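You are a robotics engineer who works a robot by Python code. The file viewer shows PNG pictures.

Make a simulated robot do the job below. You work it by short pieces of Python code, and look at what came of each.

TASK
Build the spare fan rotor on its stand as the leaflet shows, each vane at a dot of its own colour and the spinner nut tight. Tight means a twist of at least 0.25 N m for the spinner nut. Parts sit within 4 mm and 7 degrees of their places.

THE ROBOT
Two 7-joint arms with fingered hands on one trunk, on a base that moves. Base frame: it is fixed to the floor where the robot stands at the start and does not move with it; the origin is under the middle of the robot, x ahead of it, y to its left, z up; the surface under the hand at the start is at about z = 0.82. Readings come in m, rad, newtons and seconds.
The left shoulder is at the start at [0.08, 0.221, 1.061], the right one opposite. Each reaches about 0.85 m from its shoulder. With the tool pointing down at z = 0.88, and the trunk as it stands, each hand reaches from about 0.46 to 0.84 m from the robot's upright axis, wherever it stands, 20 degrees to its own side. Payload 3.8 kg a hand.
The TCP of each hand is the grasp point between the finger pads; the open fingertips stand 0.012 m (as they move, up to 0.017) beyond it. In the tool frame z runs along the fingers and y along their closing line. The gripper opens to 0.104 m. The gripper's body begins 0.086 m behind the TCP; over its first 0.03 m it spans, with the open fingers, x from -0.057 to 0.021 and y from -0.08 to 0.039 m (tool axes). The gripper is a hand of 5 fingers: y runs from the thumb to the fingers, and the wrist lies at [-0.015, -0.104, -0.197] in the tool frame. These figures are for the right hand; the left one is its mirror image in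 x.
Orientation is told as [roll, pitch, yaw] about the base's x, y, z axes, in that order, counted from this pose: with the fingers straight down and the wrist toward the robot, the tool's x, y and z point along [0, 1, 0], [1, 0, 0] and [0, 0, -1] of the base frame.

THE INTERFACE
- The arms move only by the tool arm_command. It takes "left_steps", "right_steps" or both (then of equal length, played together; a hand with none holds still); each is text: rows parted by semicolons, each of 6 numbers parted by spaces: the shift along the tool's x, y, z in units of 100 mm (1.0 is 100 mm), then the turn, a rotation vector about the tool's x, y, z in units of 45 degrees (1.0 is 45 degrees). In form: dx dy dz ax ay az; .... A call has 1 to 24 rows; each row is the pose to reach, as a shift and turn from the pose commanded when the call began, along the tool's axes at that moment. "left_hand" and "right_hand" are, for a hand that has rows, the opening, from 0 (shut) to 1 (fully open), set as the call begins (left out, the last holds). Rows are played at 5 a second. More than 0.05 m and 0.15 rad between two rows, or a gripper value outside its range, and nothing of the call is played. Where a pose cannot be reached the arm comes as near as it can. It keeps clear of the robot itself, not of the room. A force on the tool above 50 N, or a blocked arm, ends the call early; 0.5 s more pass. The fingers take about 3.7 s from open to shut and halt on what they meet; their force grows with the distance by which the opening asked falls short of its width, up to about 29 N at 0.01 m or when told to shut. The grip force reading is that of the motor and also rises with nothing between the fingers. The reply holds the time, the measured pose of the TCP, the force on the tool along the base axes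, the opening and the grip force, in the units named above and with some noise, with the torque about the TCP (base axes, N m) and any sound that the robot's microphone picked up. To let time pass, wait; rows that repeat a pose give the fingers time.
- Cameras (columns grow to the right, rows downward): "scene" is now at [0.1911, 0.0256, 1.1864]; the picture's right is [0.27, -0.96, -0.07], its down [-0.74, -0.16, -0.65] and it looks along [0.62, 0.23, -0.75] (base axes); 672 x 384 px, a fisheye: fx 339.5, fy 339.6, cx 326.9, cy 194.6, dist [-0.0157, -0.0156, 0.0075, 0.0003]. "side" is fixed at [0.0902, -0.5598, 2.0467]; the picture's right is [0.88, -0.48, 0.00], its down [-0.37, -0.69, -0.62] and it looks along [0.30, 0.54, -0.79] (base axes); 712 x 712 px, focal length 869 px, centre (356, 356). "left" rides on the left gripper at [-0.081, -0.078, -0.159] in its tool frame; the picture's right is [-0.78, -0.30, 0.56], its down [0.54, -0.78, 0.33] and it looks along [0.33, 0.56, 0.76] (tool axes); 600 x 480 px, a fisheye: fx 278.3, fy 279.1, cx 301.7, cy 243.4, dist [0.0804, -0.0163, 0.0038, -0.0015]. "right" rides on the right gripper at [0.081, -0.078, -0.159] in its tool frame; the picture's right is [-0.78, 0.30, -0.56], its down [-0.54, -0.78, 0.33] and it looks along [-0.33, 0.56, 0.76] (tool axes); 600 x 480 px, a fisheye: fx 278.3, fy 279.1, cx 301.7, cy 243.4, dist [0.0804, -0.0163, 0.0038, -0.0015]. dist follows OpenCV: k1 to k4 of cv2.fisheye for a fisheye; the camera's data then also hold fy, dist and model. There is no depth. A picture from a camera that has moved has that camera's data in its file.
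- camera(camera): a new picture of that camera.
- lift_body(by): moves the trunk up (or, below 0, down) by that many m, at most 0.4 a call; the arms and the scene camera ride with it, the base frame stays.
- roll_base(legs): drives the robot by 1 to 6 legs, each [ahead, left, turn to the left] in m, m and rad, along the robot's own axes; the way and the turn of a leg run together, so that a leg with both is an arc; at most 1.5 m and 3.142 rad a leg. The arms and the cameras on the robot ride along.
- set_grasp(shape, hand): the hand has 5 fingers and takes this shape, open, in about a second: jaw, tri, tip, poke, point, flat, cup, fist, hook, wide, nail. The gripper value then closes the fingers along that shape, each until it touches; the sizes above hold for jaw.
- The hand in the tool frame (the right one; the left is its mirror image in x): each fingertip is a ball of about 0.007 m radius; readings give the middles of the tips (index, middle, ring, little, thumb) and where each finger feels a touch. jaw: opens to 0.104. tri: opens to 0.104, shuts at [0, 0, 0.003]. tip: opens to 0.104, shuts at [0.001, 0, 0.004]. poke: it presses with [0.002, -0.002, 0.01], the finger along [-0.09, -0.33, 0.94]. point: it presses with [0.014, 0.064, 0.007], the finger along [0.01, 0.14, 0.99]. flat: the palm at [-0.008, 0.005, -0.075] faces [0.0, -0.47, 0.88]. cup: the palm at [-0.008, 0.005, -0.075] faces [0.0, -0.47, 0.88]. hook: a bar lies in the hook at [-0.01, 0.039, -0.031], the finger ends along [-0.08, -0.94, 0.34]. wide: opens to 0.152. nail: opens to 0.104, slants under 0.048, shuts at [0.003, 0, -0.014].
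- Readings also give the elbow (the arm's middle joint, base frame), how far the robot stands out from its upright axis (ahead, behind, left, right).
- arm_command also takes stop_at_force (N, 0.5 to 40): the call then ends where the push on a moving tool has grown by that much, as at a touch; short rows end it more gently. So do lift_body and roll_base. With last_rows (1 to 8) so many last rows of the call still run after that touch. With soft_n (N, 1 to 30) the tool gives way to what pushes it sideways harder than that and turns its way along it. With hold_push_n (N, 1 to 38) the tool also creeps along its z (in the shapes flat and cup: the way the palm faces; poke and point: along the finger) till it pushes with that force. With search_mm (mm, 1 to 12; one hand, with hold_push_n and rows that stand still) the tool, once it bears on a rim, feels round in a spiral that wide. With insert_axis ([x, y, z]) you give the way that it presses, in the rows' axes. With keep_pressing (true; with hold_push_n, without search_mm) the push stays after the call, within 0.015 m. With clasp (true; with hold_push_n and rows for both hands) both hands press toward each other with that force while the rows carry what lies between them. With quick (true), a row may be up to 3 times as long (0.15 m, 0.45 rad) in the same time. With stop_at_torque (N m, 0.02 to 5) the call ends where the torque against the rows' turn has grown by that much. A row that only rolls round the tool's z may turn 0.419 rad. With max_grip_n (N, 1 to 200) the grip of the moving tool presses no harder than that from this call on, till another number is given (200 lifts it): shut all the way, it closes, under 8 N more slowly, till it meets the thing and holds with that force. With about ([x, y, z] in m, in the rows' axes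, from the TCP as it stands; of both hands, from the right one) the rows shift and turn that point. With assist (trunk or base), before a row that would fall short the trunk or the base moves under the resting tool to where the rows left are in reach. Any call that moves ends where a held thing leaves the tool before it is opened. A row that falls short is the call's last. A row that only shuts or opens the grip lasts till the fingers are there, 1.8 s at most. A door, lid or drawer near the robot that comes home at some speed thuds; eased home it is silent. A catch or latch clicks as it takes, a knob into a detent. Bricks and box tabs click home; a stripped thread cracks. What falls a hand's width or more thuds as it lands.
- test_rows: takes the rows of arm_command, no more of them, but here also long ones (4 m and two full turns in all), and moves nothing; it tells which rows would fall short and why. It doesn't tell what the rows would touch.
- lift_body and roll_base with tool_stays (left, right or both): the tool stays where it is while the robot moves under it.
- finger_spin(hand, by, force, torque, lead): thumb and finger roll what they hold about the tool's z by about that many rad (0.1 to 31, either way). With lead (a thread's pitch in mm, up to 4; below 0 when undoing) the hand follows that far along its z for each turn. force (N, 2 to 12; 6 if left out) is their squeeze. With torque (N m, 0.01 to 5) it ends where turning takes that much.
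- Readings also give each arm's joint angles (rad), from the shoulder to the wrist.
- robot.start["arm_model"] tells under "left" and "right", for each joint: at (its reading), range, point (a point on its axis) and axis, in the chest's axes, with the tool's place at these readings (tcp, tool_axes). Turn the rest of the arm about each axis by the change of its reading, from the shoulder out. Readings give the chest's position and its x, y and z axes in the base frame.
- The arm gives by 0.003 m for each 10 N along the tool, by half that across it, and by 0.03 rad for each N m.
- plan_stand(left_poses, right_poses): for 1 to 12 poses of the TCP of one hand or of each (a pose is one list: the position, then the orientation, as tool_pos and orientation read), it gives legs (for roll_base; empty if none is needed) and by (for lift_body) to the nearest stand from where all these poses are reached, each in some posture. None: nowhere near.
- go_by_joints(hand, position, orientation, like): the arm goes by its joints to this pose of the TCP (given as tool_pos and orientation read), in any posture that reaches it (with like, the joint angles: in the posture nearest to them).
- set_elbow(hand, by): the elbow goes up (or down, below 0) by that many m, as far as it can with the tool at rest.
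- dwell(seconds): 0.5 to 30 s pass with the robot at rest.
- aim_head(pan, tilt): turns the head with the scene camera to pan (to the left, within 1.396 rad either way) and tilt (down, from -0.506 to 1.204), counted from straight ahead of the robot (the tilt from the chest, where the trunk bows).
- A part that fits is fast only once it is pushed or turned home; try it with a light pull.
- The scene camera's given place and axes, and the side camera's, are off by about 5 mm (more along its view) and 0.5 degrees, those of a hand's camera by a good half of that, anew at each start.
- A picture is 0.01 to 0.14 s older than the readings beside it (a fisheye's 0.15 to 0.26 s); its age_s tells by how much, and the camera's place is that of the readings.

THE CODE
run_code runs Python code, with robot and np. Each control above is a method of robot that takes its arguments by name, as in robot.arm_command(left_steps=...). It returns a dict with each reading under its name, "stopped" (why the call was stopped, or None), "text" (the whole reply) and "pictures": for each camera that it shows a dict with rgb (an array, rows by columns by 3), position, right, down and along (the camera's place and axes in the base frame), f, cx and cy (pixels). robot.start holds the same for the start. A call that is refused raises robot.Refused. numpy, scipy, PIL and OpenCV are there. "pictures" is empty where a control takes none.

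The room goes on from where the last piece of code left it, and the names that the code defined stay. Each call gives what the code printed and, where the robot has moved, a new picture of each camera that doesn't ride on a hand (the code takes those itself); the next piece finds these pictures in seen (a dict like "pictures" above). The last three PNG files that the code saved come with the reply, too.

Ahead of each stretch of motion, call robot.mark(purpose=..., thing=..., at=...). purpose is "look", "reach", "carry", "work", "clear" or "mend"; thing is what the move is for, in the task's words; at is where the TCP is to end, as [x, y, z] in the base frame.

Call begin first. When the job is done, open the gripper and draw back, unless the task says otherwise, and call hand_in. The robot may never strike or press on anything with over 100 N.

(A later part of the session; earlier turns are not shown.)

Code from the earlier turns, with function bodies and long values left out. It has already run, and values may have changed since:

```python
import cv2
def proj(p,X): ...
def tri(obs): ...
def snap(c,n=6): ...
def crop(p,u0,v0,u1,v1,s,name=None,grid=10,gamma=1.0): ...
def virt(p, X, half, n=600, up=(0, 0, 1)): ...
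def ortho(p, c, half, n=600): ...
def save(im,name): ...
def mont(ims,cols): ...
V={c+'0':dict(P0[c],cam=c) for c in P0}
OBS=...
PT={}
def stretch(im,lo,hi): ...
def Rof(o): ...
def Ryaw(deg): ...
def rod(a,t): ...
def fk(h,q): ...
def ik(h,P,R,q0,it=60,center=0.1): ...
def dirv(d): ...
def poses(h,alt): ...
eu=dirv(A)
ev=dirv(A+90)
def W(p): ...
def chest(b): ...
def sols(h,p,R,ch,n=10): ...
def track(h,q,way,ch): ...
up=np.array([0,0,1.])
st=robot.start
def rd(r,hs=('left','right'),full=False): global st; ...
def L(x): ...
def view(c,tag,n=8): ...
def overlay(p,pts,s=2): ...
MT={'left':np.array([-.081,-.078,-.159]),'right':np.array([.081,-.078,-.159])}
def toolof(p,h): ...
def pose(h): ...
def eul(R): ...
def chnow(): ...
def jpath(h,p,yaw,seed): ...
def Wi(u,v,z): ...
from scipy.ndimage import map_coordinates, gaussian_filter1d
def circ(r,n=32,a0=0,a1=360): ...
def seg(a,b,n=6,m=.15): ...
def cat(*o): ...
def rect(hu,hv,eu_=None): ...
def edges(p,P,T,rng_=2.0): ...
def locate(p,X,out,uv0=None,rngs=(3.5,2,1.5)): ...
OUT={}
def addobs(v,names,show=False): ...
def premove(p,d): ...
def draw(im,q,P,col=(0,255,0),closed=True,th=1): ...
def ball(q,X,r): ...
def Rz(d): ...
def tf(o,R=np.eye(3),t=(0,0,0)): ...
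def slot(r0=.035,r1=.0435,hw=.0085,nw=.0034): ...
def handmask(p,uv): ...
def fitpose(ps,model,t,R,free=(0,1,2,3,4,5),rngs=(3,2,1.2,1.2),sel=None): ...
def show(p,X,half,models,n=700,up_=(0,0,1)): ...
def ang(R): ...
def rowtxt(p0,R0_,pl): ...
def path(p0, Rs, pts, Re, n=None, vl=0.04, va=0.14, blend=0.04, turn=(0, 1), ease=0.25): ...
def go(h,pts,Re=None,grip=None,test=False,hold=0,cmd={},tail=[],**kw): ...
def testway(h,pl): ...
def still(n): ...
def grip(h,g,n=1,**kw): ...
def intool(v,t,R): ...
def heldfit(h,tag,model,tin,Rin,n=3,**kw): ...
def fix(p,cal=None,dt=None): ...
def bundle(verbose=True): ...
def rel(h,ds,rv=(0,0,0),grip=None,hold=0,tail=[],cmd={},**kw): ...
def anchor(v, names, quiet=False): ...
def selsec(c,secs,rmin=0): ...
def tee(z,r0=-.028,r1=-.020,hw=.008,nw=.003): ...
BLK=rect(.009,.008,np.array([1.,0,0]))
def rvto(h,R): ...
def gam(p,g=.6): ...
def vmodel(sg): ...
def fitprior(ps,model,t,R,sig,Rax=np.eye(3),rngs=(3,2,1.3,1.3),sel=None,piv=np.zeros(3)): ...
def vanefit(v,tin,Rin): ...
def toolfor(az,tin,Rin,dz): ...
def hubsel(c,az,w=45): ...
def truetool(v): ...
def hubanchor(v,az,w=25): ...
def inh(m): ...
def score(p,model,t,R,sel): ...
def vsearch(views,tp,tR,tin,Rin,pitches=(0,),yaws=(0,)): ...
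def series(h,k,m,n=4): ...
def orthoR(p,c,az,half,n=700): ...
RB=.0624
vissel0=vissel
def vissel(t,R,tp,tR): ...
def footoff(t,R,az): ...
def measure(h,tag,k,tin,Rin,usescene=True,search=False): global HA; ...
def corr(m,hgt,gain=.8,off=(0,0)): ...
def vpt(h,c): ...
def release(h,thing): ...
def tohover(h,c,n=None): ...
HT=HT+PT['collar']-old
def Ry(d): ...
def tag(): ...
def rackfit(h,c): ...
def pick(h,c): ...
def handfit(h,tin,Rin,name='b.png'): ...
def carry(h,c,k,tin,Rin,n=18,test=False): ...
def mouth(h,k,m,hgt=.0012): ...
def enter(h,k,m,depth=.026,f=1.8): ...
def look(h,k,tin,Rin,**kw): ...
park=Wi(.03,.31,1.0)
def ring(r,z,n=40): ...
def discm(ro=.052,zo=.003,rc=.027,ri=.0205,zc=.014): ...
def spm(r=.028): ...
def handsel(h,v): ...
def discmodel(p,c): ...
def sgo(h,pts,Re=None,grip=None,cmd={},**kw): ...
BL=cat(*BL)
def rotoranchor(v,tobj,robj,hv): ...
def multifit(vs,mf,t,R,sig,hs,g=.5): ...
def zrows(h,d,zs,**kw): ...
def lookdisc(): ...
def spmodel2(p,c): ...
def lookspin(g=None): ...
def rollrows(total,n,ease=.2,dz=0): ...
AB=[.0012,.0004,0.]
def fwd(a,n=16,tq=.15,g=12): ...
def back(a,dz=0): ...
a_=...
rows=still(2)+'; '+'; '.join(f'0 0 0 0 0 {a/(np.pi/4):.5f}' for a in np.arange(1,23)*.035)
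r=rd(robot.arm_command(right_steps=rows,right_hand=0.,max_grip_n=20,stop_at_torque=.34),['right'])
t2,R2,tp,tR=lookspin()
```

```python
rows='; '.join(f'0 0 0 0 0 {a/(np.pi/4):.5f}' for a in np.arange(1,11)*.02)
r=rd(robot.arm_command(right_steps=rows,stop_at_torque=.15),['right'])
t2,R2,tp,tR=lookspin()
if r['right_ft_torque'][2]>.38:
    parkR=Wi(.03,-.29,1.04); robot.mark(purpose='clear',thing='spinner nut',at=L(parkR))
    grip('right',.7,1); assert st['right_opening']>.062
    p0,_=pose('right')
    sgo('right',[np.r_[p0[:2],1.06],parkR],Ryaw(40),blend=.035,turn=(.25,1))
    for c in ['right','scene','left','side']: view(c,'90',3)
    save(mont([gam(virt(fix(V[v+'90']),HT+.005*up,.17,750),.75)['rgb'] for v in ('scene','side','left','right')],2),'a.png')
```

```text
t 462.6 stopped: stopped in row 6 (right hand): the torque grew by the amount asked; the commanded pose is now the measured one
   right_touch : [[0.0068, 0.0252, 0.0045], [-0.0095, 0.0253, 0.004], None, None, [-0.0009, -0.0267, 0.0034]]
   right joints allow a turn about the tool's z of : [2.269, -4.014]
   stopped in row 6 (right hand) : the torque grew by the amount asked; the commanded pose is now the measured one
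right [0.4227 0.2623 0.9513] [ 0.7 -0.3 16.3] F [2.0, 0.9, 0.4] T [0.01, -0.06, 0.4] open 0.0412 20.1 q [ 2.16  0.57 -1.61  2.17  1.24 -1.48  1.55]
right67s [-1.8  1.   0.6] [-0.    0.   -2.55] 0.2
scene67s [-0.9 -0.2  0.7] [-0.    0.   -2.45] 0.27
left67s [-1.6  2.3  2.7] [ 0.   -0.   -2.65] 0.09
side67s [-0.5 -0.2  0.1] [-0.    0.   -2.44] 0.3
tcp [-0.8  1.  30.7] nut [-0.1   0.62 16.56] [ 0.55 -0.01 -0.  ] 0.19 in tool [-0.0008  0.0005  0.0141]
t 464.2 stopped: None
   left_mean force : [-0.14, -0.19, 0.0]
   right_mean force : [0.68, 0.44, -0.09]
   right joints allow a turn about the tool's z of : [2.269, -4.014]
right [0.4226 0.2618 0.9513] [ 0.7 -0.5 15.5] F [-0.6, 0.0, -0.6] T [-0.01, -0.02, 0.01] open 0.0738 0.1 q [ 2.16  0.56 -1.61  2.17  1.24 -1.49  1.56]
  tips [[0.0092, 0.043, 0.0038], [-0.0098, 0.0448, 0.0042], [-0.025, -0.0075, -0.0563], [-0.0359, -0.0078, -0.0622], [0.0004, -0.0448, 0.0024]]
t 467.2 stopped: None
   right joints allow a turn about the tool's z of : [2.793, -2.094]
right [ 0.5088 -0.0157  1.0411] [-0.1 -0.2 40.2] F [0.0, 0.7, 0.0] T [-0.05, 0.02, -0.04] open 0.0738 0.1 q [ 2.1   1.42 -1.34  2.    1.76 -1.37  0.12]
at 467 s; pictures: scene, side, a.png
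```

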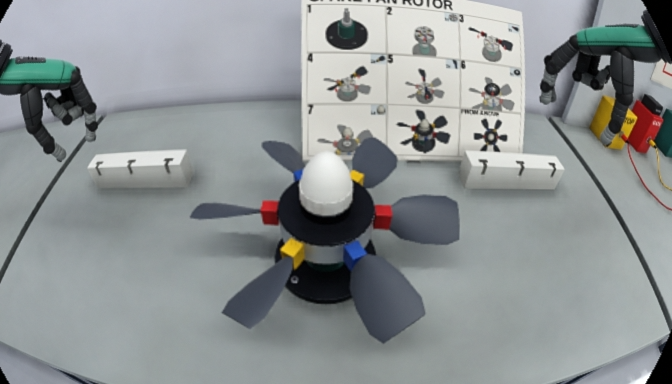

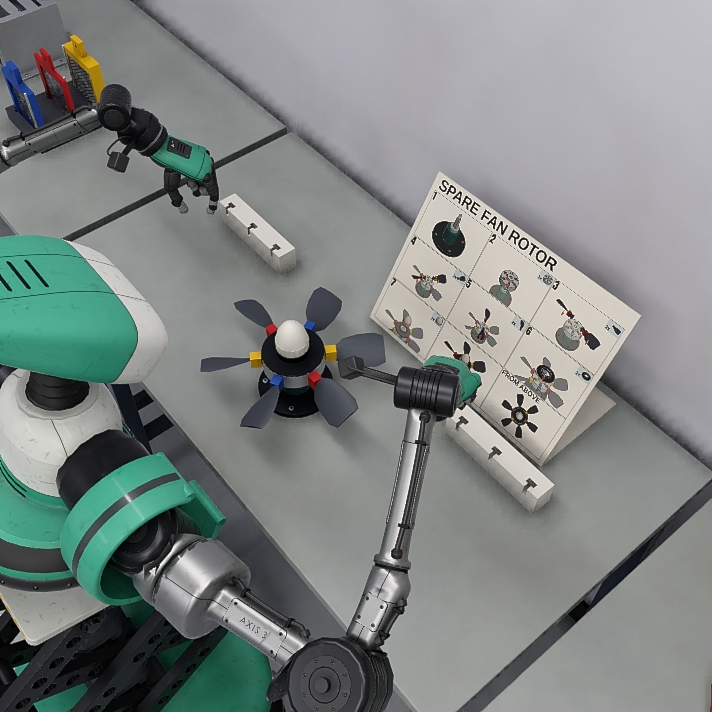

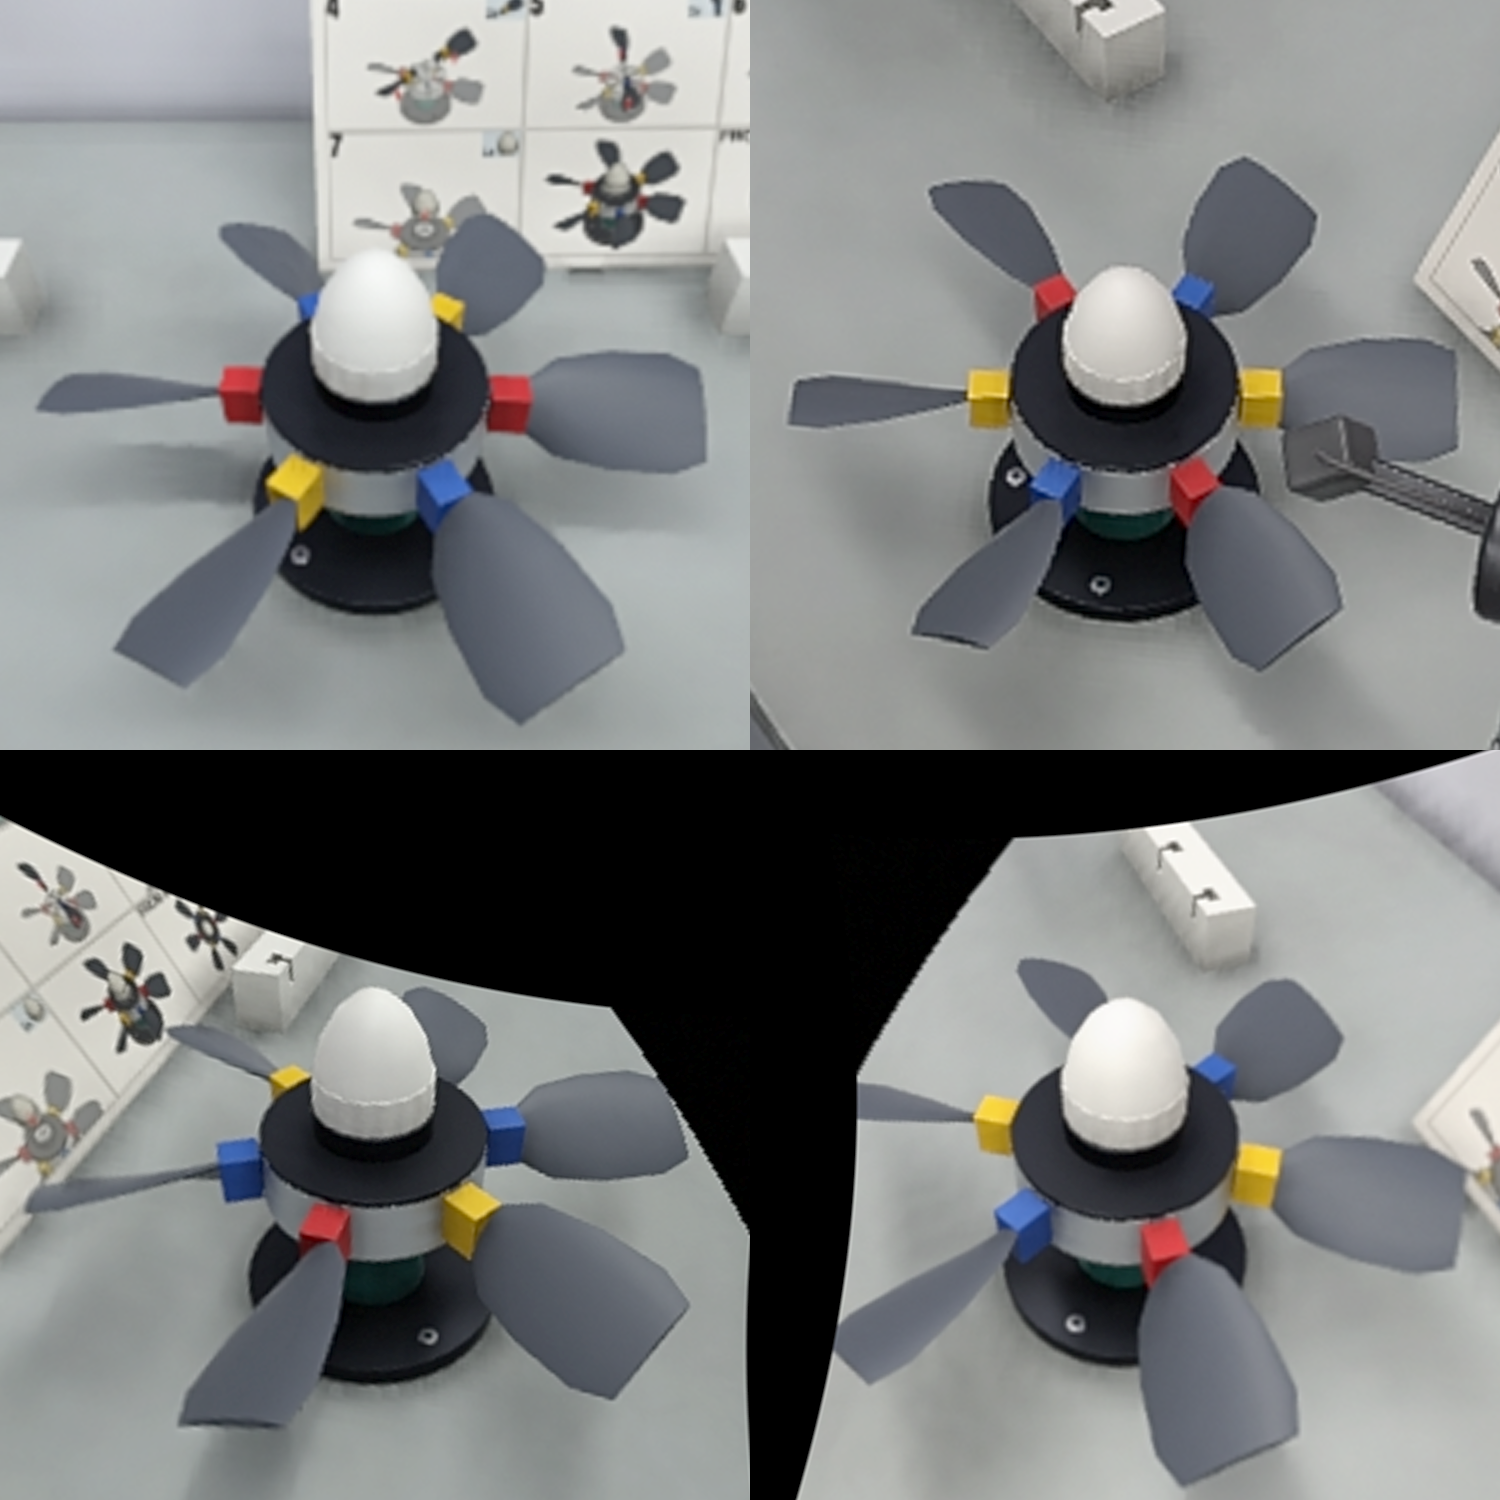

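```python
NOM=100.9
def survey(g,cams=('scene','side','left','right')):
    vs=[]; an=[]
    for c in cams:
        v=c+g; V[v]['dt']=np.zeros(6); p=fix(V[v]); a=np.degrees(np.arctan2(*(p['position']-HT)[1::-1]))
        M=cat(BL,circ(.0525,40,a-70,a+70),tf(circ(.0525,40,a-70,a+70),t=[0,0,-.03])); hs=handsel('left','left'+g)
        def sel(p,P):
            d=p['position']-P; ok=hs(p,P)
            for z,r_ in [(.003,.0515),(.02,.028),(.034,.028),(.05,.023),(.065,.014)]:
                Q=P+d*((HT[2]+z-P[:,2])/d[:,2])[:,None]; ok&=np.hypot(*(Q-HT)[:,:2].T)>r_
            az=np.degrees(np.arctan2(*(P-HT)[:,1::-1].T)); r=np.hypot(*(P-HT)[:,:2].T)
            return ok&((r>.053)|(np.abs((az-99)%60-30)<12))
        t,R,e=fitprior([p],M,HT,Rz(-1.2),np.array([.002,.002,.002 if c in MT else .0004,1e-4,1e-4,.05]),sel=sel,rngs=(4,3,2,1.3,1.3))
        V[v]['dt']=np.r_[HT-t,0,0,0]; vs.append(fix(V[v])); an.append(100.25+ang(R)[2]-NOM)
    print('hub turn from nominal',np.round(an,2)); h=NOM+np.median(an)
    for k in range(6):
        t,R,e=fitprior(vs,BLK,HT+.0625*dirv(h+60*k)-.001*up,Rz(h+60*k)@Ry(2),np.array([.0007,.001,.001,.02,.02,.03]),sel=sel)
        print(k,'block vs stand (mm)',((Rz(NOM+60*k).T@(t-HT)-[RB,0,0])*1000).round(1),'vs hub',((Rz(h+60*k).T@(t-HT)-[RB,0,0])*1000).round(1),ang(Rz(NOM+60*k).T@R))
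    t,R,e,mm=multifit(vs,spmodel2,HT+.0167*up,np.eye(3),np.array([.002,.002,.001,.01,.01,1e-4]),hs,g=1); print('nut',((t-HT)*1000).round(1),ang(R))
    return h,vs
hA,vs90=survey('90')
print(tri([(fix(V['side90']),*OBS['sB']['side3'])]+[(fix(V['scene1']),*OBS['sB']['scene1'])])[0],locate(fix(V['side90']),PT['sB'],OUT['sB'])[0],locate(fix(V['side90']),PT['sA'],OUT['sA'])[0],PT['sA'],PT['sB'])
```

```text
hub turn from nominal [-2.98 -2.8  -2.97 -2.66]
0 block vs stand (mm) [-0.4 -2.8 -0.9] vs hub [-0.3  0.4 -0.9] [ 0.59  2.1  -3.12]
1 block vs stand (mm) [-0.1 -2.8 -1.2] vs hub [-0.   0.3 -1.2] [-0.22  1.89 -3.04]
2 block vs stand (mm) [ 0.1 -3.2 -1.2] vs hub [ 0.2 -0.  -1.2] [ 0.17  1.83 -2.38]
3 block vs stand (mm) [-0.3 -3.1 -1.3] vs hub [-0.3  0.  -1.3] [-0.4   2.26 -1.58]
4 block vs stand (mm) [-0.3 -3.6 -1.1] vs hub [-0.2 -0.5 -1.1] [ 0.3   1.49 -2.54]
5 block vs stand (mm) [-0.  -2.8 -1.3] vs hub [ 0.1  0.3 -1.3] [-0.53  1.7  -2.6 ]
nut [-0.2  0.2 16.5] [0.23 0.28 0.  ]
[0.3923 0.219  0.8356] [0.3921 0.2189 0.836 ] [0.3777 0.2919 0.836 ] [0.3781 0.2927 0.836 ] [0.3921 0.2191 0.836 ]
at 467 s; pictures: none, as the robot has not moved
```

```python
g=HT+.0622*dirv(hA)-.001*up
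robot.mark(purpose='mend',thing='hub',at=L(g-.006*up))
ok=sgo('left',[np.r_[g[:2],.998],g+.017*up],Ryaw(hA-90),blend=.035,turn=(0,.8))
def blockfit(g,az):
    v='left'+tag()+'m'; V[v]=dict(snap('left',2),cam='left'); p=gam(fix(V[v])); tp,tR=truetool(v); best=None; R0_=Rz(az)@Ry(2)
    for du in (-.002,0,.002):
        for dv in (-.002,0,.002):
            t0=g+du*eu+dv*ev-.0015*up; sel=vissel0(t0,R0_,tp,tR); ms=sel(p,tf(BLK,R0_,t0)[0])
            t,R,e=fitprior([p],BLK,t0,R0_,np.array([.003,.003,.0005,.005,.005,.01]),sel=lambda p,P:ms); sc=score(p,BLK,t,R,sel)
            if best is None or sc>best[0]: best=(sc,t,R)
    print('block in tool',tR.T@(best[1]-tp),round(best[0],2)); save(show(p,g,.06,[tf(BLK,best[2],best[1])],700),'a.png'); return best[1],tp,tR
if ok: t,tp,tR=blockfit(g,hA)
```

```text
t 469.7 stopped: None
   left joints allow a turn about the tool's z of : [4.014, -2.269]
left [0.4136 0.3238 0.9371] [0.  0.3 7.7] F [-0.2, -0.3, 0.0] T [0.0, 0.0, 0.01] open 0.028 0.1 q [ 2.36  0.78 -1.84  2.29  1.29 -1.33  1.52]
block in tool [-0.001   0.0019  0.0196] 0.93
at 470 s; pictures: scene, side, a.png
```

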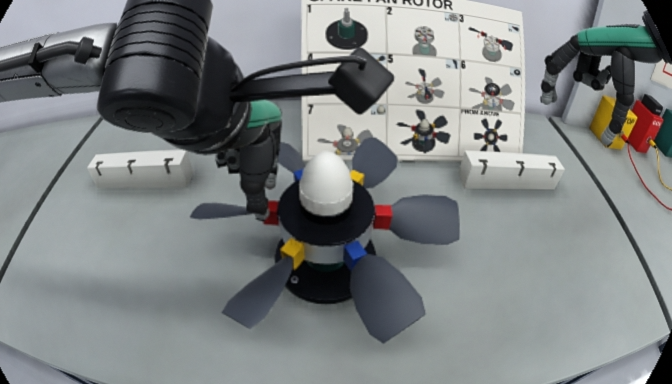

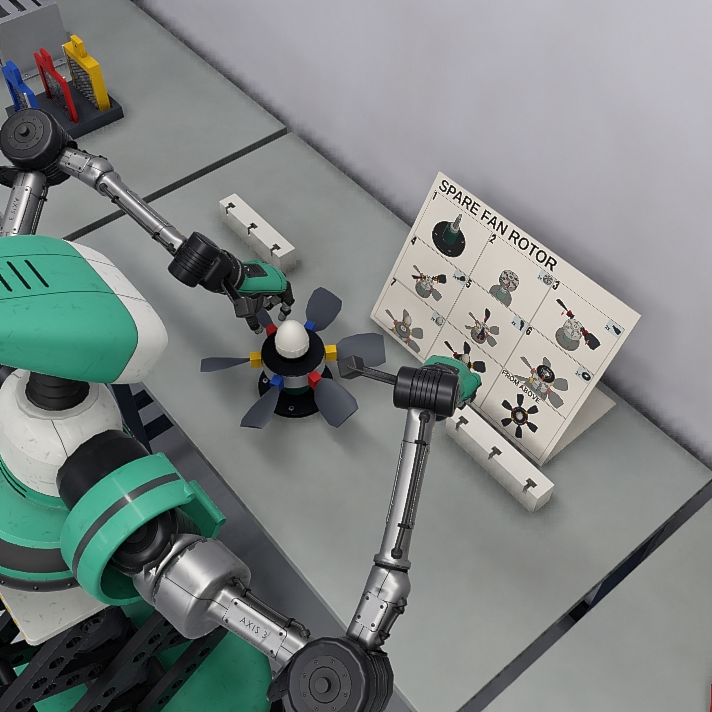

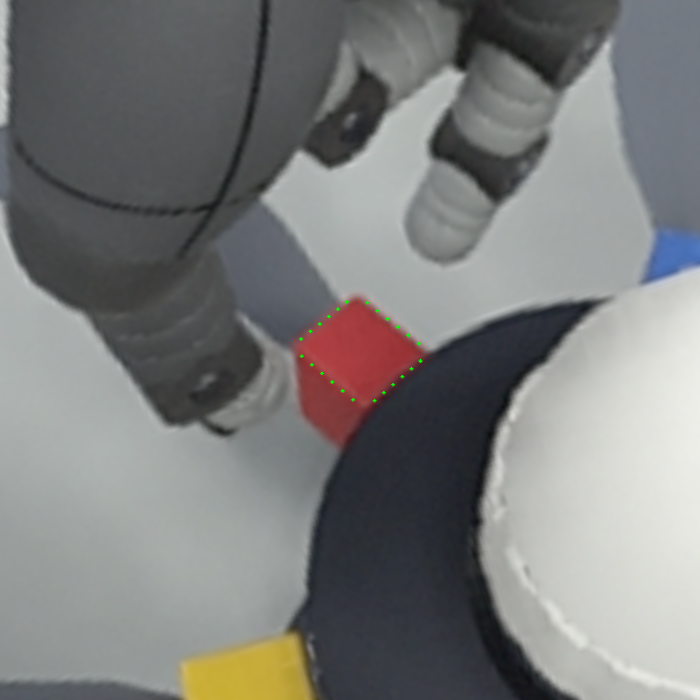

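```python
def band(p,r=.0268,zs=np.arange(.019,.0325,.0005),w=60):
    a0=round(np.degrees(np.arctan2(*(p['position']-HT)[1::-1]))/10)*10; A_=np.arange(a0-w,a0+w,.25)
    P=HT+np.stack([r*np.cos(np.radians(A_))[None]+0*zs[:,None],r*np.sin(np.radians(A_))[None]+0*zs[:,None],zs[:,None]+0*A_[None]],-1); uv=proj(p,P).astype(np.float32)
    im=cv2.remap(p['rgb'].astype(np.float32).mean(2),uv[...,0],uv[...,1],cv2.INTER_CUBIC); s=im.mean(0); return s-gaussian_filter1d(s,20),im
def nutturn(pa,pb):
    a,_=band(pa); b,_=band(pb); ks=np.arange(-22,23); c=[np.corrcoef(a[30:-30],b[30+k:len(b)-30+k])[0,1] for k in ks]; return ks[np.argmax(c)]*.25,round(max(c),2)
def check():
    g=tag()+'c'
    for c in ['right','scene','left','side']: view(c,g,3 if c!='left' else 1)
    h,vs=survey(g,('scene','side','right')); print('nut turn',[nutturn(a,b) for a,b in zip([vs90[0],vs90[1],vs90[3]],vs)]); return h,vs
d=t-tR@np.array([-.0005,-.001,-.006])-tp
rel('left',[np.r_[d[:2],-.006],d],n=5,blend=.004)
grip('left',0,2,max_grip_n=7)
def arc(az0,deg,n=8,f=7):
    p0,Rs=pose('left'); pl=[(p0+.0625*(dirv(az0+a)-dirv(az0)),Rz(a)@Rs) for a in np.linspace(0,deg,n+1)[1:]]
    return rd(robot.arm_command(left_steps=rowtxt(p0,Rs,pl),stop_at_force=f),['left'])
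arc(hA,3.8); print(st['left_fingertips'])
h2,vs=check()
```

```text
t 471.2 stopped: None
   left joints allow a turn about the tool's z of : [4.189, -1.745]
left [0.4159 0.3251 0.9119] [0.  0.3 7.7] F [0.7, -1.1, 0.5] T [-0.01, 0.03, -0.03] open 0.028 0.0 q [ 2.33  0.76 -1.9   2.31  1.21 -1.3   1.56]
  pose [0.4147 0.3253 0.9124] [-0.09  0.05  7.84] moved [  1.3   0.5 -27.1]
t 472.9 stopped: None
   left_mean force : [0.18, 0.23, 0.06]
   left_touch : [[-0.001, 0.006, 0.0052], None, None, None, [0.0, -0.0099, 0.003]]
   right_mean force : [-0.11, 0.13, -0.03]
   left joints allow a turn about the tool's z of : [4.189, -1.745]
left [0.414  0.3247 0.9116] [0.  0.3 7.7] F [0.4, 0.5, 0.2] T [0.02, -0.01, 0.0] open 0.0093 6.7 q [ 2.33  0.76 -1.9   2.3   1.21 -1.3   1.56]
  tips [[-0.0009, 0.0116, 0.0051], [0.0087, -0.0034, -0.0543], [0.025, -0.0067, -0.0616], [0.0364, -0.0077, -0.0668], [0.0009, -0.0152, 0.0035]]
t 474.7 stopped: None
   left_touch : [[-0.0009, 0.0065, 0.0048], None, None, None, [0.0003, -0.0089, 0.0026]]
   left joints allow a turn about the tool's z of : [4.189, -2.094]
left [0.4131 0.3245 0.9129] [-0.1 -0.3 11.5] F [4.0, 1.6, 1.0] T [0.01, -0.07, 0.04] open 0.0087 7.0 q [ 2.33  0.74 -1.89  2.31  1.21 -1.35  1.64]
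[[-0.0012, 0.0121, 0.0051], [0.0083, -0.002, -0.0597], [0.0258, -0.0048, -0.066], [0.0372, -0.0056, -0.0715], [0.0001, -0.0138, 0.003]]
hub turn from nominal [-2.37 -2.24 -2.13]
0 block vs stand (mm) [-0.1 -2.4 -1.1] vs hub [-0.1  0.  -1.1] [ 0.02  2.03 -2.29]
1 block vs stand (mm) [-0.2 -2.  -1.1] vs hub [-0.2  0.4 -1.1] [-0.17  1.95 -3.24]
2 block vs stand (mm) [-0.1 -2.5 -1.1] vs hub [-0.  -0.  -1.1] [ 0.16  2.6  -2.73]
3 block vs stand (mm) [-0.4 -2.7 -1.4] vs hub [-0.3 -0.3 -1.4] [ 0.12  1.98 -1.27]
4 block vs stand (mm) [-0.3 -3.2 -1. ] vs hub [-0.2 -0.7 -1. ] [-0.01  1.81 -2.27]
5 block vs stand (mm) [ 0.  -2.5 -0.9] vs hub [ 0.1 -0.1 -0.9] [-0.81  1.92 -2.18]
nut [-0.2  0.  16.4] [-0.3   0.03 -0.  ]
nut turn [(np.float64(1.75), np.float64(0.71)), (np.float64(0.0), np.float64(0.93)), (np.float64(0.0), np.float64(0.76))]
at 475 s; pictures: scene, side
```

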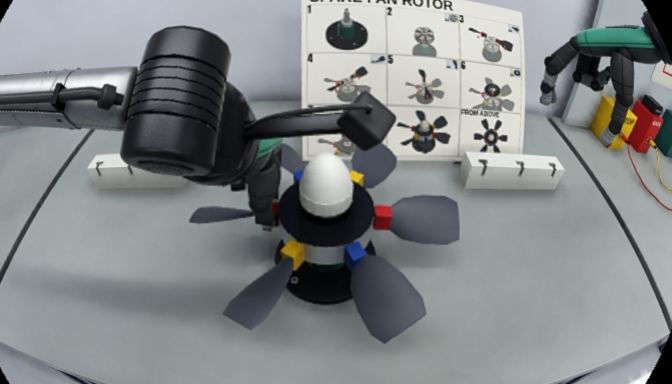

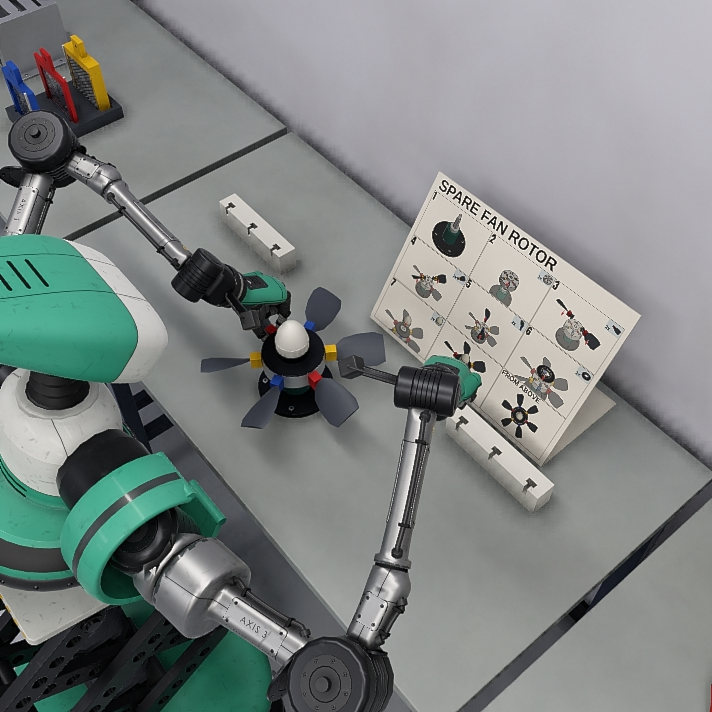

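```python
rel('left',[.0024*dirv(190)],n=8,ease=.05,cmd=dict(stop_at_force=3))
h2,vs=check()
```

```text
t 476.5 stopped: None
   left_touch : [[-0.0007, 0.0076, 0.0044], None, None, None, [-0.0005, -0.0078, 0.0037]]
   left joints allow a turn about the tool's z of : [4.189, -2.094]
left [0.4112 0.3245 0.9133] [ 0.  -0.1 11.6] F [5.4, 2.0, 0.4] T [0.01, -0.13, 0.01] open 0.0084 7.3 q [ 2.33  0.74 -1.89  2.31  1.22 -1.35  1.64]
  pose [0.4105 0.3252 0.9135] [-0.   -0.06 11.77] moved [-2.1  0.2  1.7]
hub turn from nominal [-1.8  -1.7  -1.62]
0 block vs stand (mm) [-0.1 -1.8 -1.1] vs hub [-0.1  0.  -1.1] [ 0.03  2.03 -1.78]
1 block vs stand (mm) [-0.2 -1.3 -0.9] vs hub [-0.2  0.6 -0.9] [-0.38  2.02 -2.43]
2 block vs stand (mm) [-0.  -1.8 -1.2] vs hub [ 0.   0.  -1.2] [ 0.06  2.35 -2.4 ]
3 block vs stand (mm) [-0.4 -2.1 -1. ] vs hub [-0.3 -0.2 -1. ] [-0.46  2.33 -0.51]
4 block vs stand (mm) [-0.3 -2.6 -1. ] vs hub [-0.2 -0.8 -1. ] [ 0.17  1.84 -1.73]
5 block vs stand (mm) [ 0.1 -2.  -0.8] vs hub [ 0.1 -0.1 -0.8] [-0.73  1.87 -1.51]
nut [-0.2  0.  16.4] [-0.23  0.07 -0.  ]
nut turn [(np.float64(2.0), np.float64(0.74)), (np.float64(0.5), np.float64(0.98)), (np.float64(1.0), np.float64(0.89))]
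at 477 s; pictures: scene, side
```

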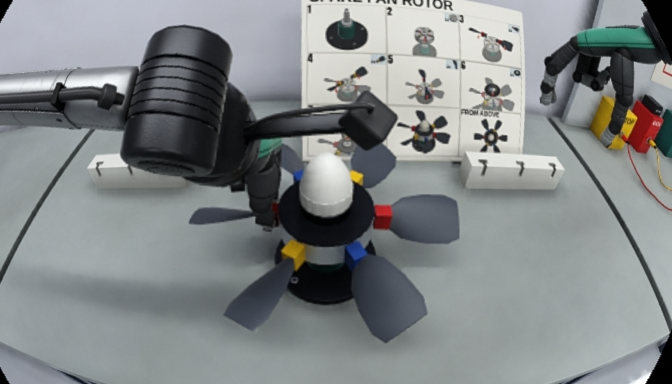

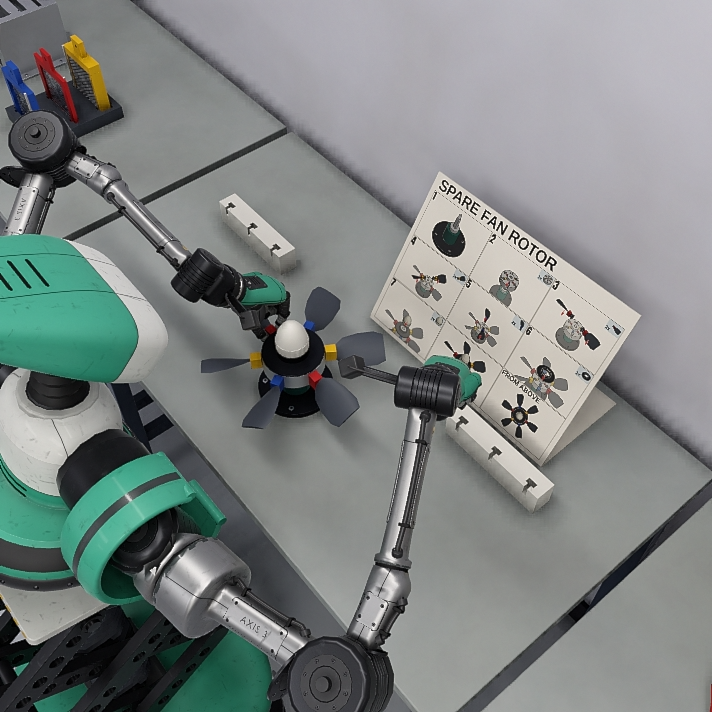

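```python
rel('left',[.0026*dirv(190)],n=10,ease=.05,cmd=dict(stop_at_force=2.5))
h2,vs=check()
```

```text
t 479.1 stopped: stopped in row 10 (left hand): the force on the tool changed by as much as was asked; the commanded pose now lies on the row's line, as far along as the tool got
   left_touch : [[-0.0007, 0.0076, 0.0052], None, None, None, [-0.0009, -0.0083, 0.0033]]
   left joints allow a turn about the tool's z of : [4.189, -2.094]
   stopped in row 10 (left hand) : the force on the tool changed by as much as was asked; the commanded pose now lies on the row's line, as far along as the tool got
left [0.4109 0.3244 0.9134] [ 0.1 -0.2 11.8] F [4.6, 1.0, 0.1] T [0.0, -0.06, 0.02] open 0.0088 6.7 q [ 2.33  0.74 -1.89  2.32  1.21 -1.35  1.65]
  pose [0.4109 0.3251 0.9122] [-0.08 -0.17 11.76] moved [ 0.4 -0.2 -1.3]
hub turn from nominal [-1.27 -1.2  -0.91]
0 block vs stand (mm) [ 0.1 -1.3 -1. ] vs hub [ 0.1  0.  -1. ] [ 0.   2.  -1.2]
1 block vs stand (mm) [-0.1 -0.8 -1.2] vs hub [-0.1  0.5 -1.2] [-0.28  2.11 -1.74]
2 block vs stand (mm) [-0.1 -1.2 -1.2] vs hub [-0.1  0.1 -1.2] [ 0.3   2.11 -1.39]
3 block vs stand (mm) [-0.4 -1.3 -1.4] vs hub [-0.4  0.  -1.4] [-0.49  2.05 -0.18]
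4 block vs stand (mm) [-0.3 -2.2 -0.7] vs hub [-0.3 -0.9 -0.7] [ 0.26  1.91 -0.96]
5 block vs stand (mm) [-0.  -1.3 -0.7] vs hub [-0.  -0.  -0.7] [-0.75  1.97 -1.35]
nut [-0.2  0.1 16.3] [-0.21  0.14 -0.  ]
nut turn [(np.float64(2.0), np.float64(0.81)), (np.float64(0.5), np.float64(0.93)), (np.float64(1.0), np.float64(0.82))]
at 479 s; pictures: scene, side
```

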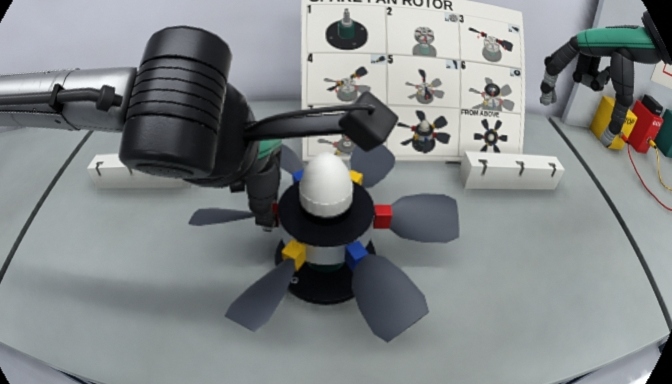

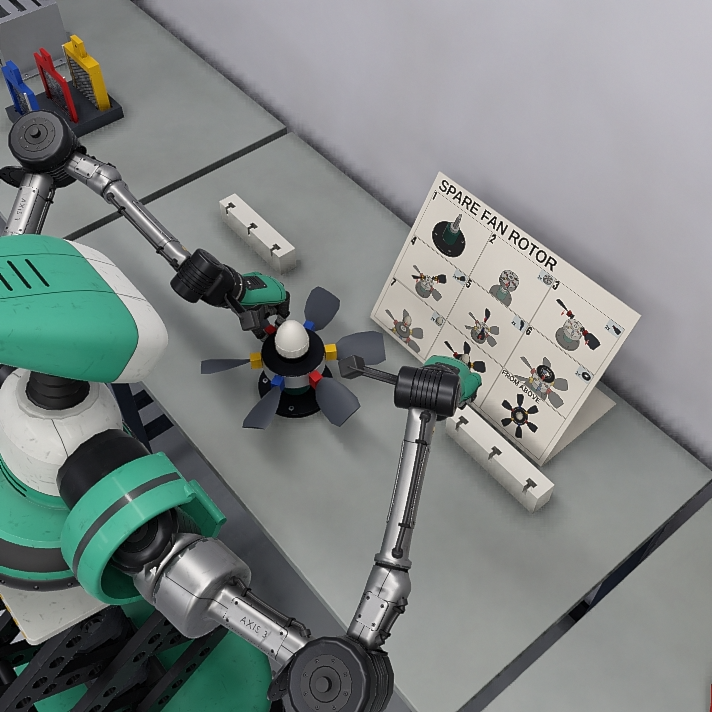

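```python
import inspect
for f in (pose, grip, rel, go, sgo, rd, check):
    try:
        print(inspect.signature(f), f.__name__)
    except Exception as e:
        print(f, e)
print(st['text'][:2500] if isinstance(st, dict) and 'text' in st else st)
print(pose('left'))
print(park)
```

```text
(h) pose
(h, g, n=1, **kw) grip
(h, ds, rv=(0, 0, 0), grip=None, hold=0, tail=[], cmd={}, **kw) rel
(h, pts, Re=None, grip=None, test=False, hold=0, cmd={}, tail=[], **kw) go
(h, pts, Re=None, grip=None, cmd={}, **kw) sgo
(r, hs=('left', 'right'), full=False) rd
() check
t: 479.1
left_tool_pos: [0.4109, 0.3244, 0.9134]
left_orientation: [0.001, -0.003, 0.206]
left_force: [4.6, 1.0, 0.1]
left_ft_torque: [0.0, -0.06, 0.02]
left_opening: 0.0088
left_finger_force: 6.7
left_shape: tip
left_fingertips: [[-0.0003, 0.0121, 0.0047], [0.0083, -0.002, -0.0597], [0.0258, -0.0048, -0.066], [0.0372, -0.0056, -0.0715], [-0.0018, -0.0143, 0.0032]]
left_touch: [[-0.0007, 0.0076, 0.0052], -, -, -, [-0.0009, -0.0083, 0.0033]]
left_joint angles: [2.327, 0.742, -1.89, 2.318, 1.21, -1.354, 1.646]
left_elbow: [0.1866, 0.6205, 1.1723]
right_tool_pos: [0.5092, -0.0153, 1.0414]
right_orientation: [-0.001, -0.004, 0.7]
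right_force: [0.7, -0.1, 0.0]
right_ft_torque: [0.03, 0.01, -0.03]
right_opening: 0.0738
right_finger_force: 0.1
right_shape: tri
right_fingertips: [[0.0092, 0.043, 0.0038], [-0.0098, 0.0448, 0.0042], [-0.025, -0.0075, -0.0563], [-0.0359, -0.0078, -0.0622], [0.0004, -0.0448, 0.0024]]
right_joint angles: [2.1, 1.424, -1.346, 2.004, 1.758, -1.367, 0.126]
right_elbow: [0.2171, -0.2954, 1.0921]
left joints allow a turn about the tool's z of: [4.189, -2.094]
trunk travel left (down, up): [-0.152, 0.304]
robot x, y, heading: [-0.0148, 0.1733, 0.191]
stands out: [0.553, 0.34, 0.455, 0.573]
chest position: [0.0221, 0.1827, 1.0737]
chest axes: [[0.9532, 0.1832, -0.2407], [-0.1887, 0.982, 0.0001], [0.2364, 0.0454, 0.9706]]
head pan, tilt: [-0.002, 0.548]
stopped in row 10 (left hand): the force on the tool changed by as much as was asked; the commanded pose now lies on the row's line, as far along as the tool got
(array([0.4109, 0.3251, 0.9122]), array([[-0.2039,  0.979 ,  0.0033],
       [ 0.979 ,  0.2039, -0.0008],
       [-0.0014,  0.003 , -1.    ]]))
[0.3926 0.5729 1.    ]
at 479 s; pictures: none, as the robot has not moved
```

```python
robot.mark(purpose='clear', thing='red vane', at=L(park))
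r=rel('left',[0.002*dirv(10)],n=2)
print(st['left_force'], st['left_tool_pos'])
r=grip('left',.29,1)
print(st['left_opening'], st['left_force'], st['left_touch'], st['left_tool_pos'])
if st['left_opening']>0.022:
    p0,_=pose('left')
    r=sgo('left',[np.r_[p0[:2],.995],park],Ryaw(-30),blend=.035,turn=(.15,1))
    print(st['text'])
```

```text
t 479.9 stopped: None
   left_touch : [[-0.0014, 0.0076, 0.005], None, None, None, [0.0001, -0.0099, 0.0022]]
   left joints allow a turn about the tool's z of : [4.189, -2.094]
left [0.4117 0.3244 0.9133] [ 0.1 -0.2 11.8] F [4.0, 0.5, 0.6] T [0.02, -0.01, 0.02] open 0.0088 6.9 q [ 2.33  0.74 -1.89  2.31  1.21 -1.35  1.64]
  pose [0.4132 0.3251 0.9125] [-0.01 -0.16 11.79] moved [2.4 0.  0.3]
[4.0, 0.5, 0.6] [0.4117, 0.3244, 0.9133]
t 481.4 stopped: None
   left_mean force : [0.84, 0.27, 0.25]
   right_mean force : [0.03, -0.05, -0.07]
   left joints allow a turn about the tool's z of : [4.189, -2.094]
left [0.4107 0.3241 0.9129] [ 0.1 -0.1 11.8] F [-0.5, 0.9, -0.9] T [-0.06, -0.01, -0.01] open 0.0313 0.2 q [ 2.32  0.74 -1.89  2.31  1.21 -1.35  1.64]
  tips [[0.0005, 0.0228, 0.0038], [0.0091, -0.0045, -0.0495], [0.0254, -0.0055, -0.0578], [0.0369, -0.0089, -0.0628], [-0.0001, -0.0228, 0.0031]]
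Traceback (most recent call last):
  File "code80", line 5, in <module>
    print(st['left_opening'], st['left_force'], st['left_touch'], st['left_tool_pos'])
                                                ~~^^^^^^^^^^^^^^
KeyError: 'left_touch'
at 481 s; pictures: scene, side
```

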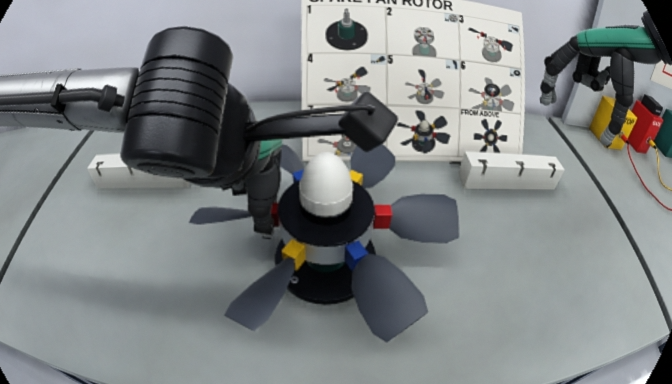

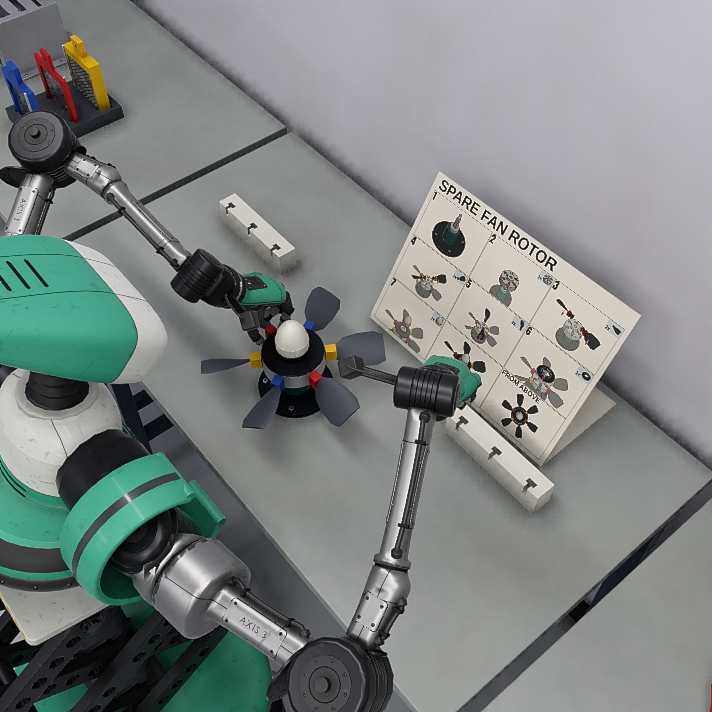

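```python
p0,_=pose('left')
r=sgo('left',[np.r_[p0[:2],.995],park],Ryaw(-30),blend=.035,turn=(.15,1))
print(st['text'])
```

```text
t 484.0 stopped: None
   left joints allow a turn about the tool's z of : [2.269, -3.142]
left [0.393  0.5733 0.9994] [  0.    0.  -29.8] F [0.0, -0.1, 0.5] T [0.04, 0.0, 0.04] open 0.0313 0.1 q [ 2.29  1.5  -1.67  1.96  1.89 -1.28 -0.22]
t: 484.0
left_tool_pos: [0.393, 0.5733, 0.9994]
left_orientation: [0.0, 0.0, -0.52]
left_force: [0.0, -0.1, 0.5]
left_ft_torque: [0.04, 0.0, 0.04]
left_opening: 0.0313
left_finger_force: 0.1
left_shape: tip
left_fingertips: [[0.0005, 0.0228, 0.0038], [0.0087, -0.0039, -0.0475], [0.0255, -0.0066, -0.0569], [0.0357, -0.0075, -0.0621], [-0.0001, -0.0228, 0.0031]]
left_joint angles: [2.293, 1.503, -1.672, 1.958, 1.892, -1.276, -0.222]
left_elbow: [0.0084, 0.6991, 1.0823]
right_tool_pos: [0.5084, -0.0153, 1.0418]
right_orientation: [-0.001, -0.004, 0.7]
right_force: [-0.7, -1.1, -0.3]
right_ft_torque: [0.01, 0.01, 0.01]
right_opening: 0.0738
right_finger_force: 0.1
right_shape: tri
right_fingertips: [[0.0092, 0.043, 0.0038], [-0.0098, 0.0448, 0.0042], [-0.025, -0.0075, -0.0563], [-0.0359, -0.0078, -0.0622], [0.0004, -0.0448, 0.0024]]
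right_joint angles: [2.101, 1.422, -1.344, 2.004, 1.758, -1.367, 0.126]
right_elbow: [0.2171, -0.2954, 1.0921]
left joints allow a turn about the tool's z of: [2.269, -3.142]
trunk travel left (down, up): [-0.152, 0.304]
robot x, y, heading: [-0.0148, 0.1733, 0.191]
stands out: [0.552, 0.34, 0.574, 0.573]
chest position: [0.0188, 0.1838, 1.0734]
chest axes: [[0.9533, 0.1832, -0.2402], [-0.1888, 0.982, -0.0001], [0.2358, 0.0454, 0.9707]]
head pan, tilt: [-0.002, 0.548]
at 484 s; pictures: scene, side
```

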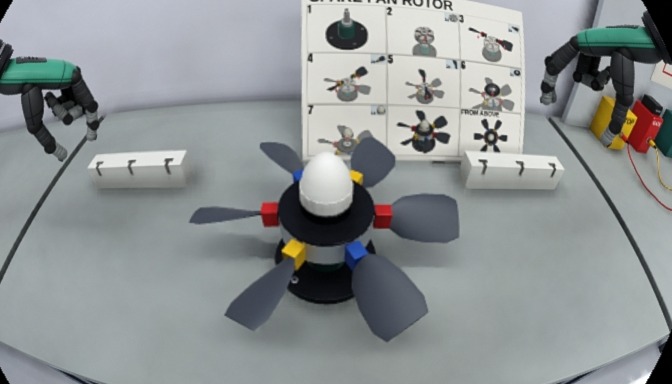

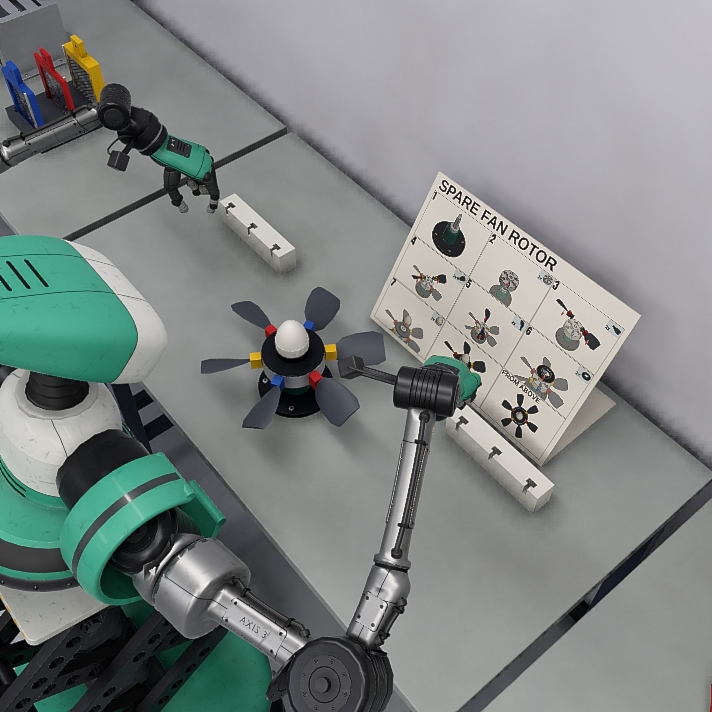

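```python
h2,vs=check()
```

```text
hub turn from nominal [-1.5  -1.42 -1.38]
0 block vs stand (mm) [-0.3 -0.9 -1.4] vs hub [-0.3  0.7 -1.4] [ 0.1   2.04 -0.5 ]
1 block vs stand (mm) [-0.2 -1.3 -1. ] vs hub [-0.1  0.3 -1. ] [-0.05  1.91 -2.41]
2 block vs stand (mm) [ 0.1 -1.6 -1. ] vs hub [ 0.2 -0.  -1. ] [ 0.4   1.63 -1.05]
3 block vs stand (mm) [-0.3 -1.6 -1.5] vs hub [-0.3 -0.1 -1.5] [-0.19  1.96  0.1 ]
4 block vs stand (mm) [-0.2 -2.4 -0.9] vs hub [-0.2 -0.8 -0.9] [ 0.26  1.79 -1.25]
5 block vs stand (mm) [ 0.3 -1.5 -1.4] vs hub [ 0.3  0.1 -1.4] [-0.76  1.93 -1.78]
nut [-0.1  0.1 16.5] [-0.19  0.24 -0.  ]
nut turn [(np.float64(0.75), np.float64(0.85)), (np.float64(0.75), np.float64(0.89)), (np.float64(1.25), np.float64(0.91))]
at 484 s; pictures: none, as the robot has not moved
```

```python
from PIL import Image
def avg(cam,n=4):
    return np.mean([robot.camera(camera=cam)['pictures'][cam]['rgb'].astype(float) for _ in range(n)],0).astype(np.uint8)
a=avg('scene'); b=avg('side')
A=Image.fromarray(a[0:370,170:540]).resize((925,925),Image.LANCZOS)
B=Image.fromarray(b[255:455,190:390]).resize((925,925),Image.LANCZOS)
M=Image.new('RGB',(1850,925)); M.paste(A,(0,0)); M.paste(B,(925,0)); M.save('final.png')
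```

```text
at 484 s; pictures: final.png
```

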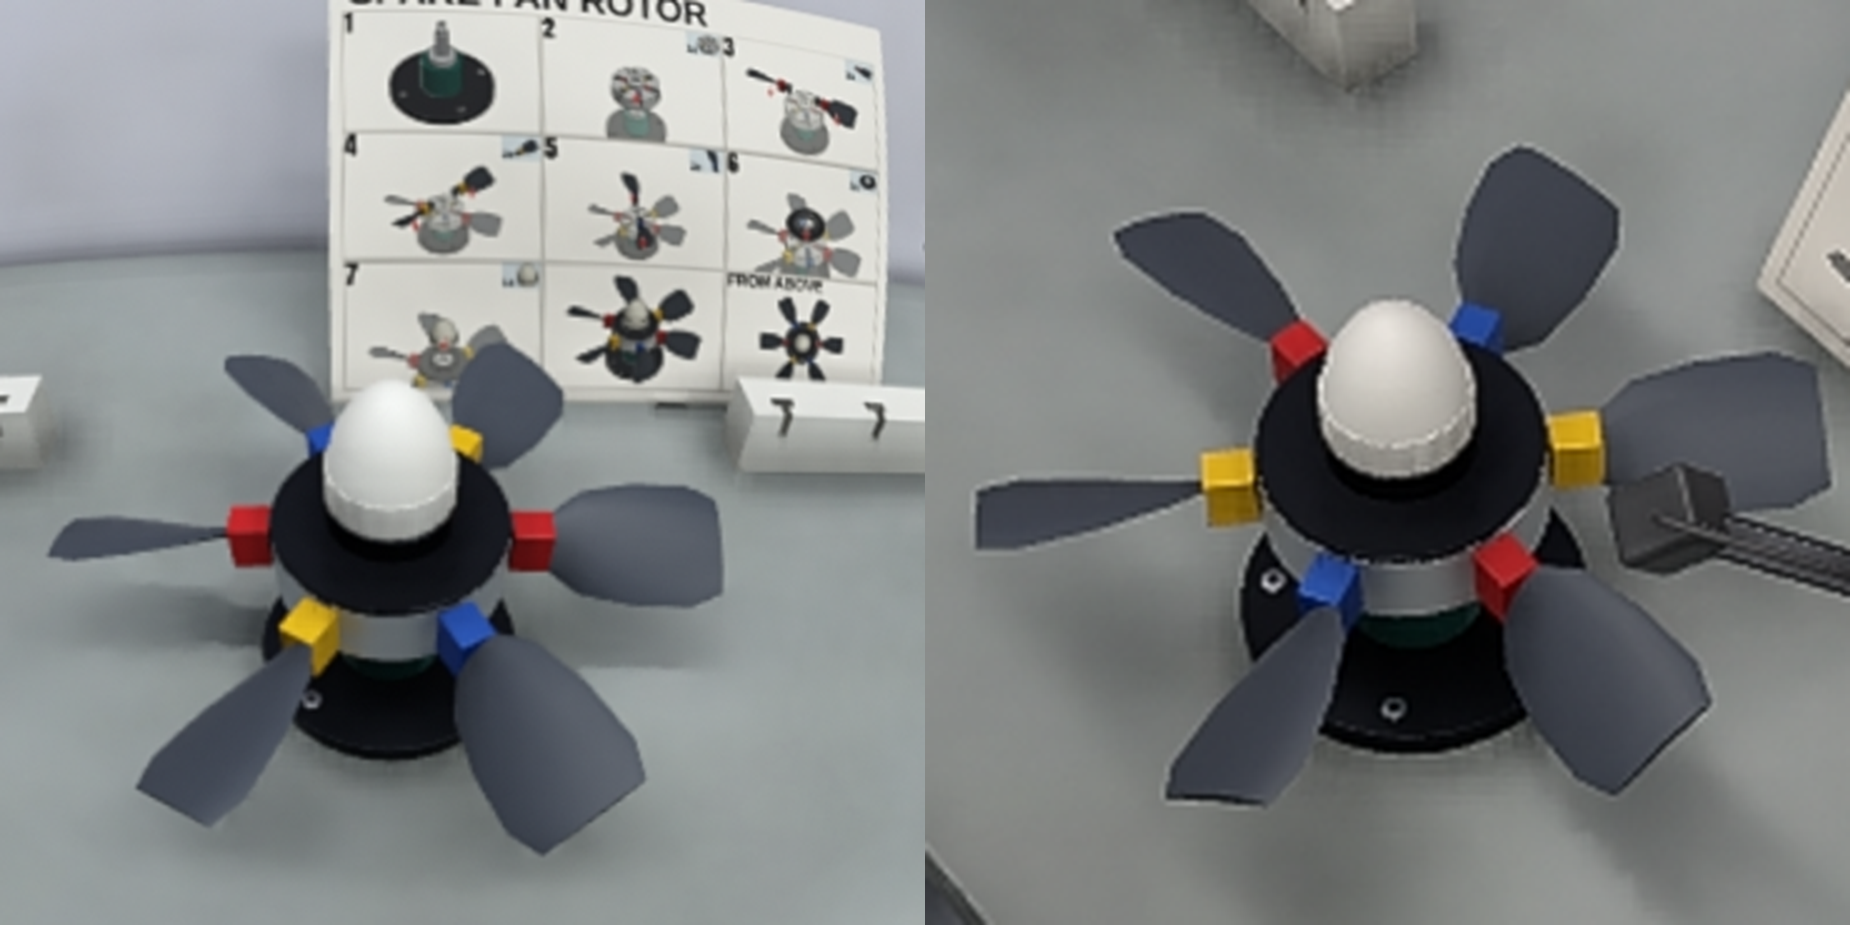

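Request:
hand_in()

```text
Handed in.
```

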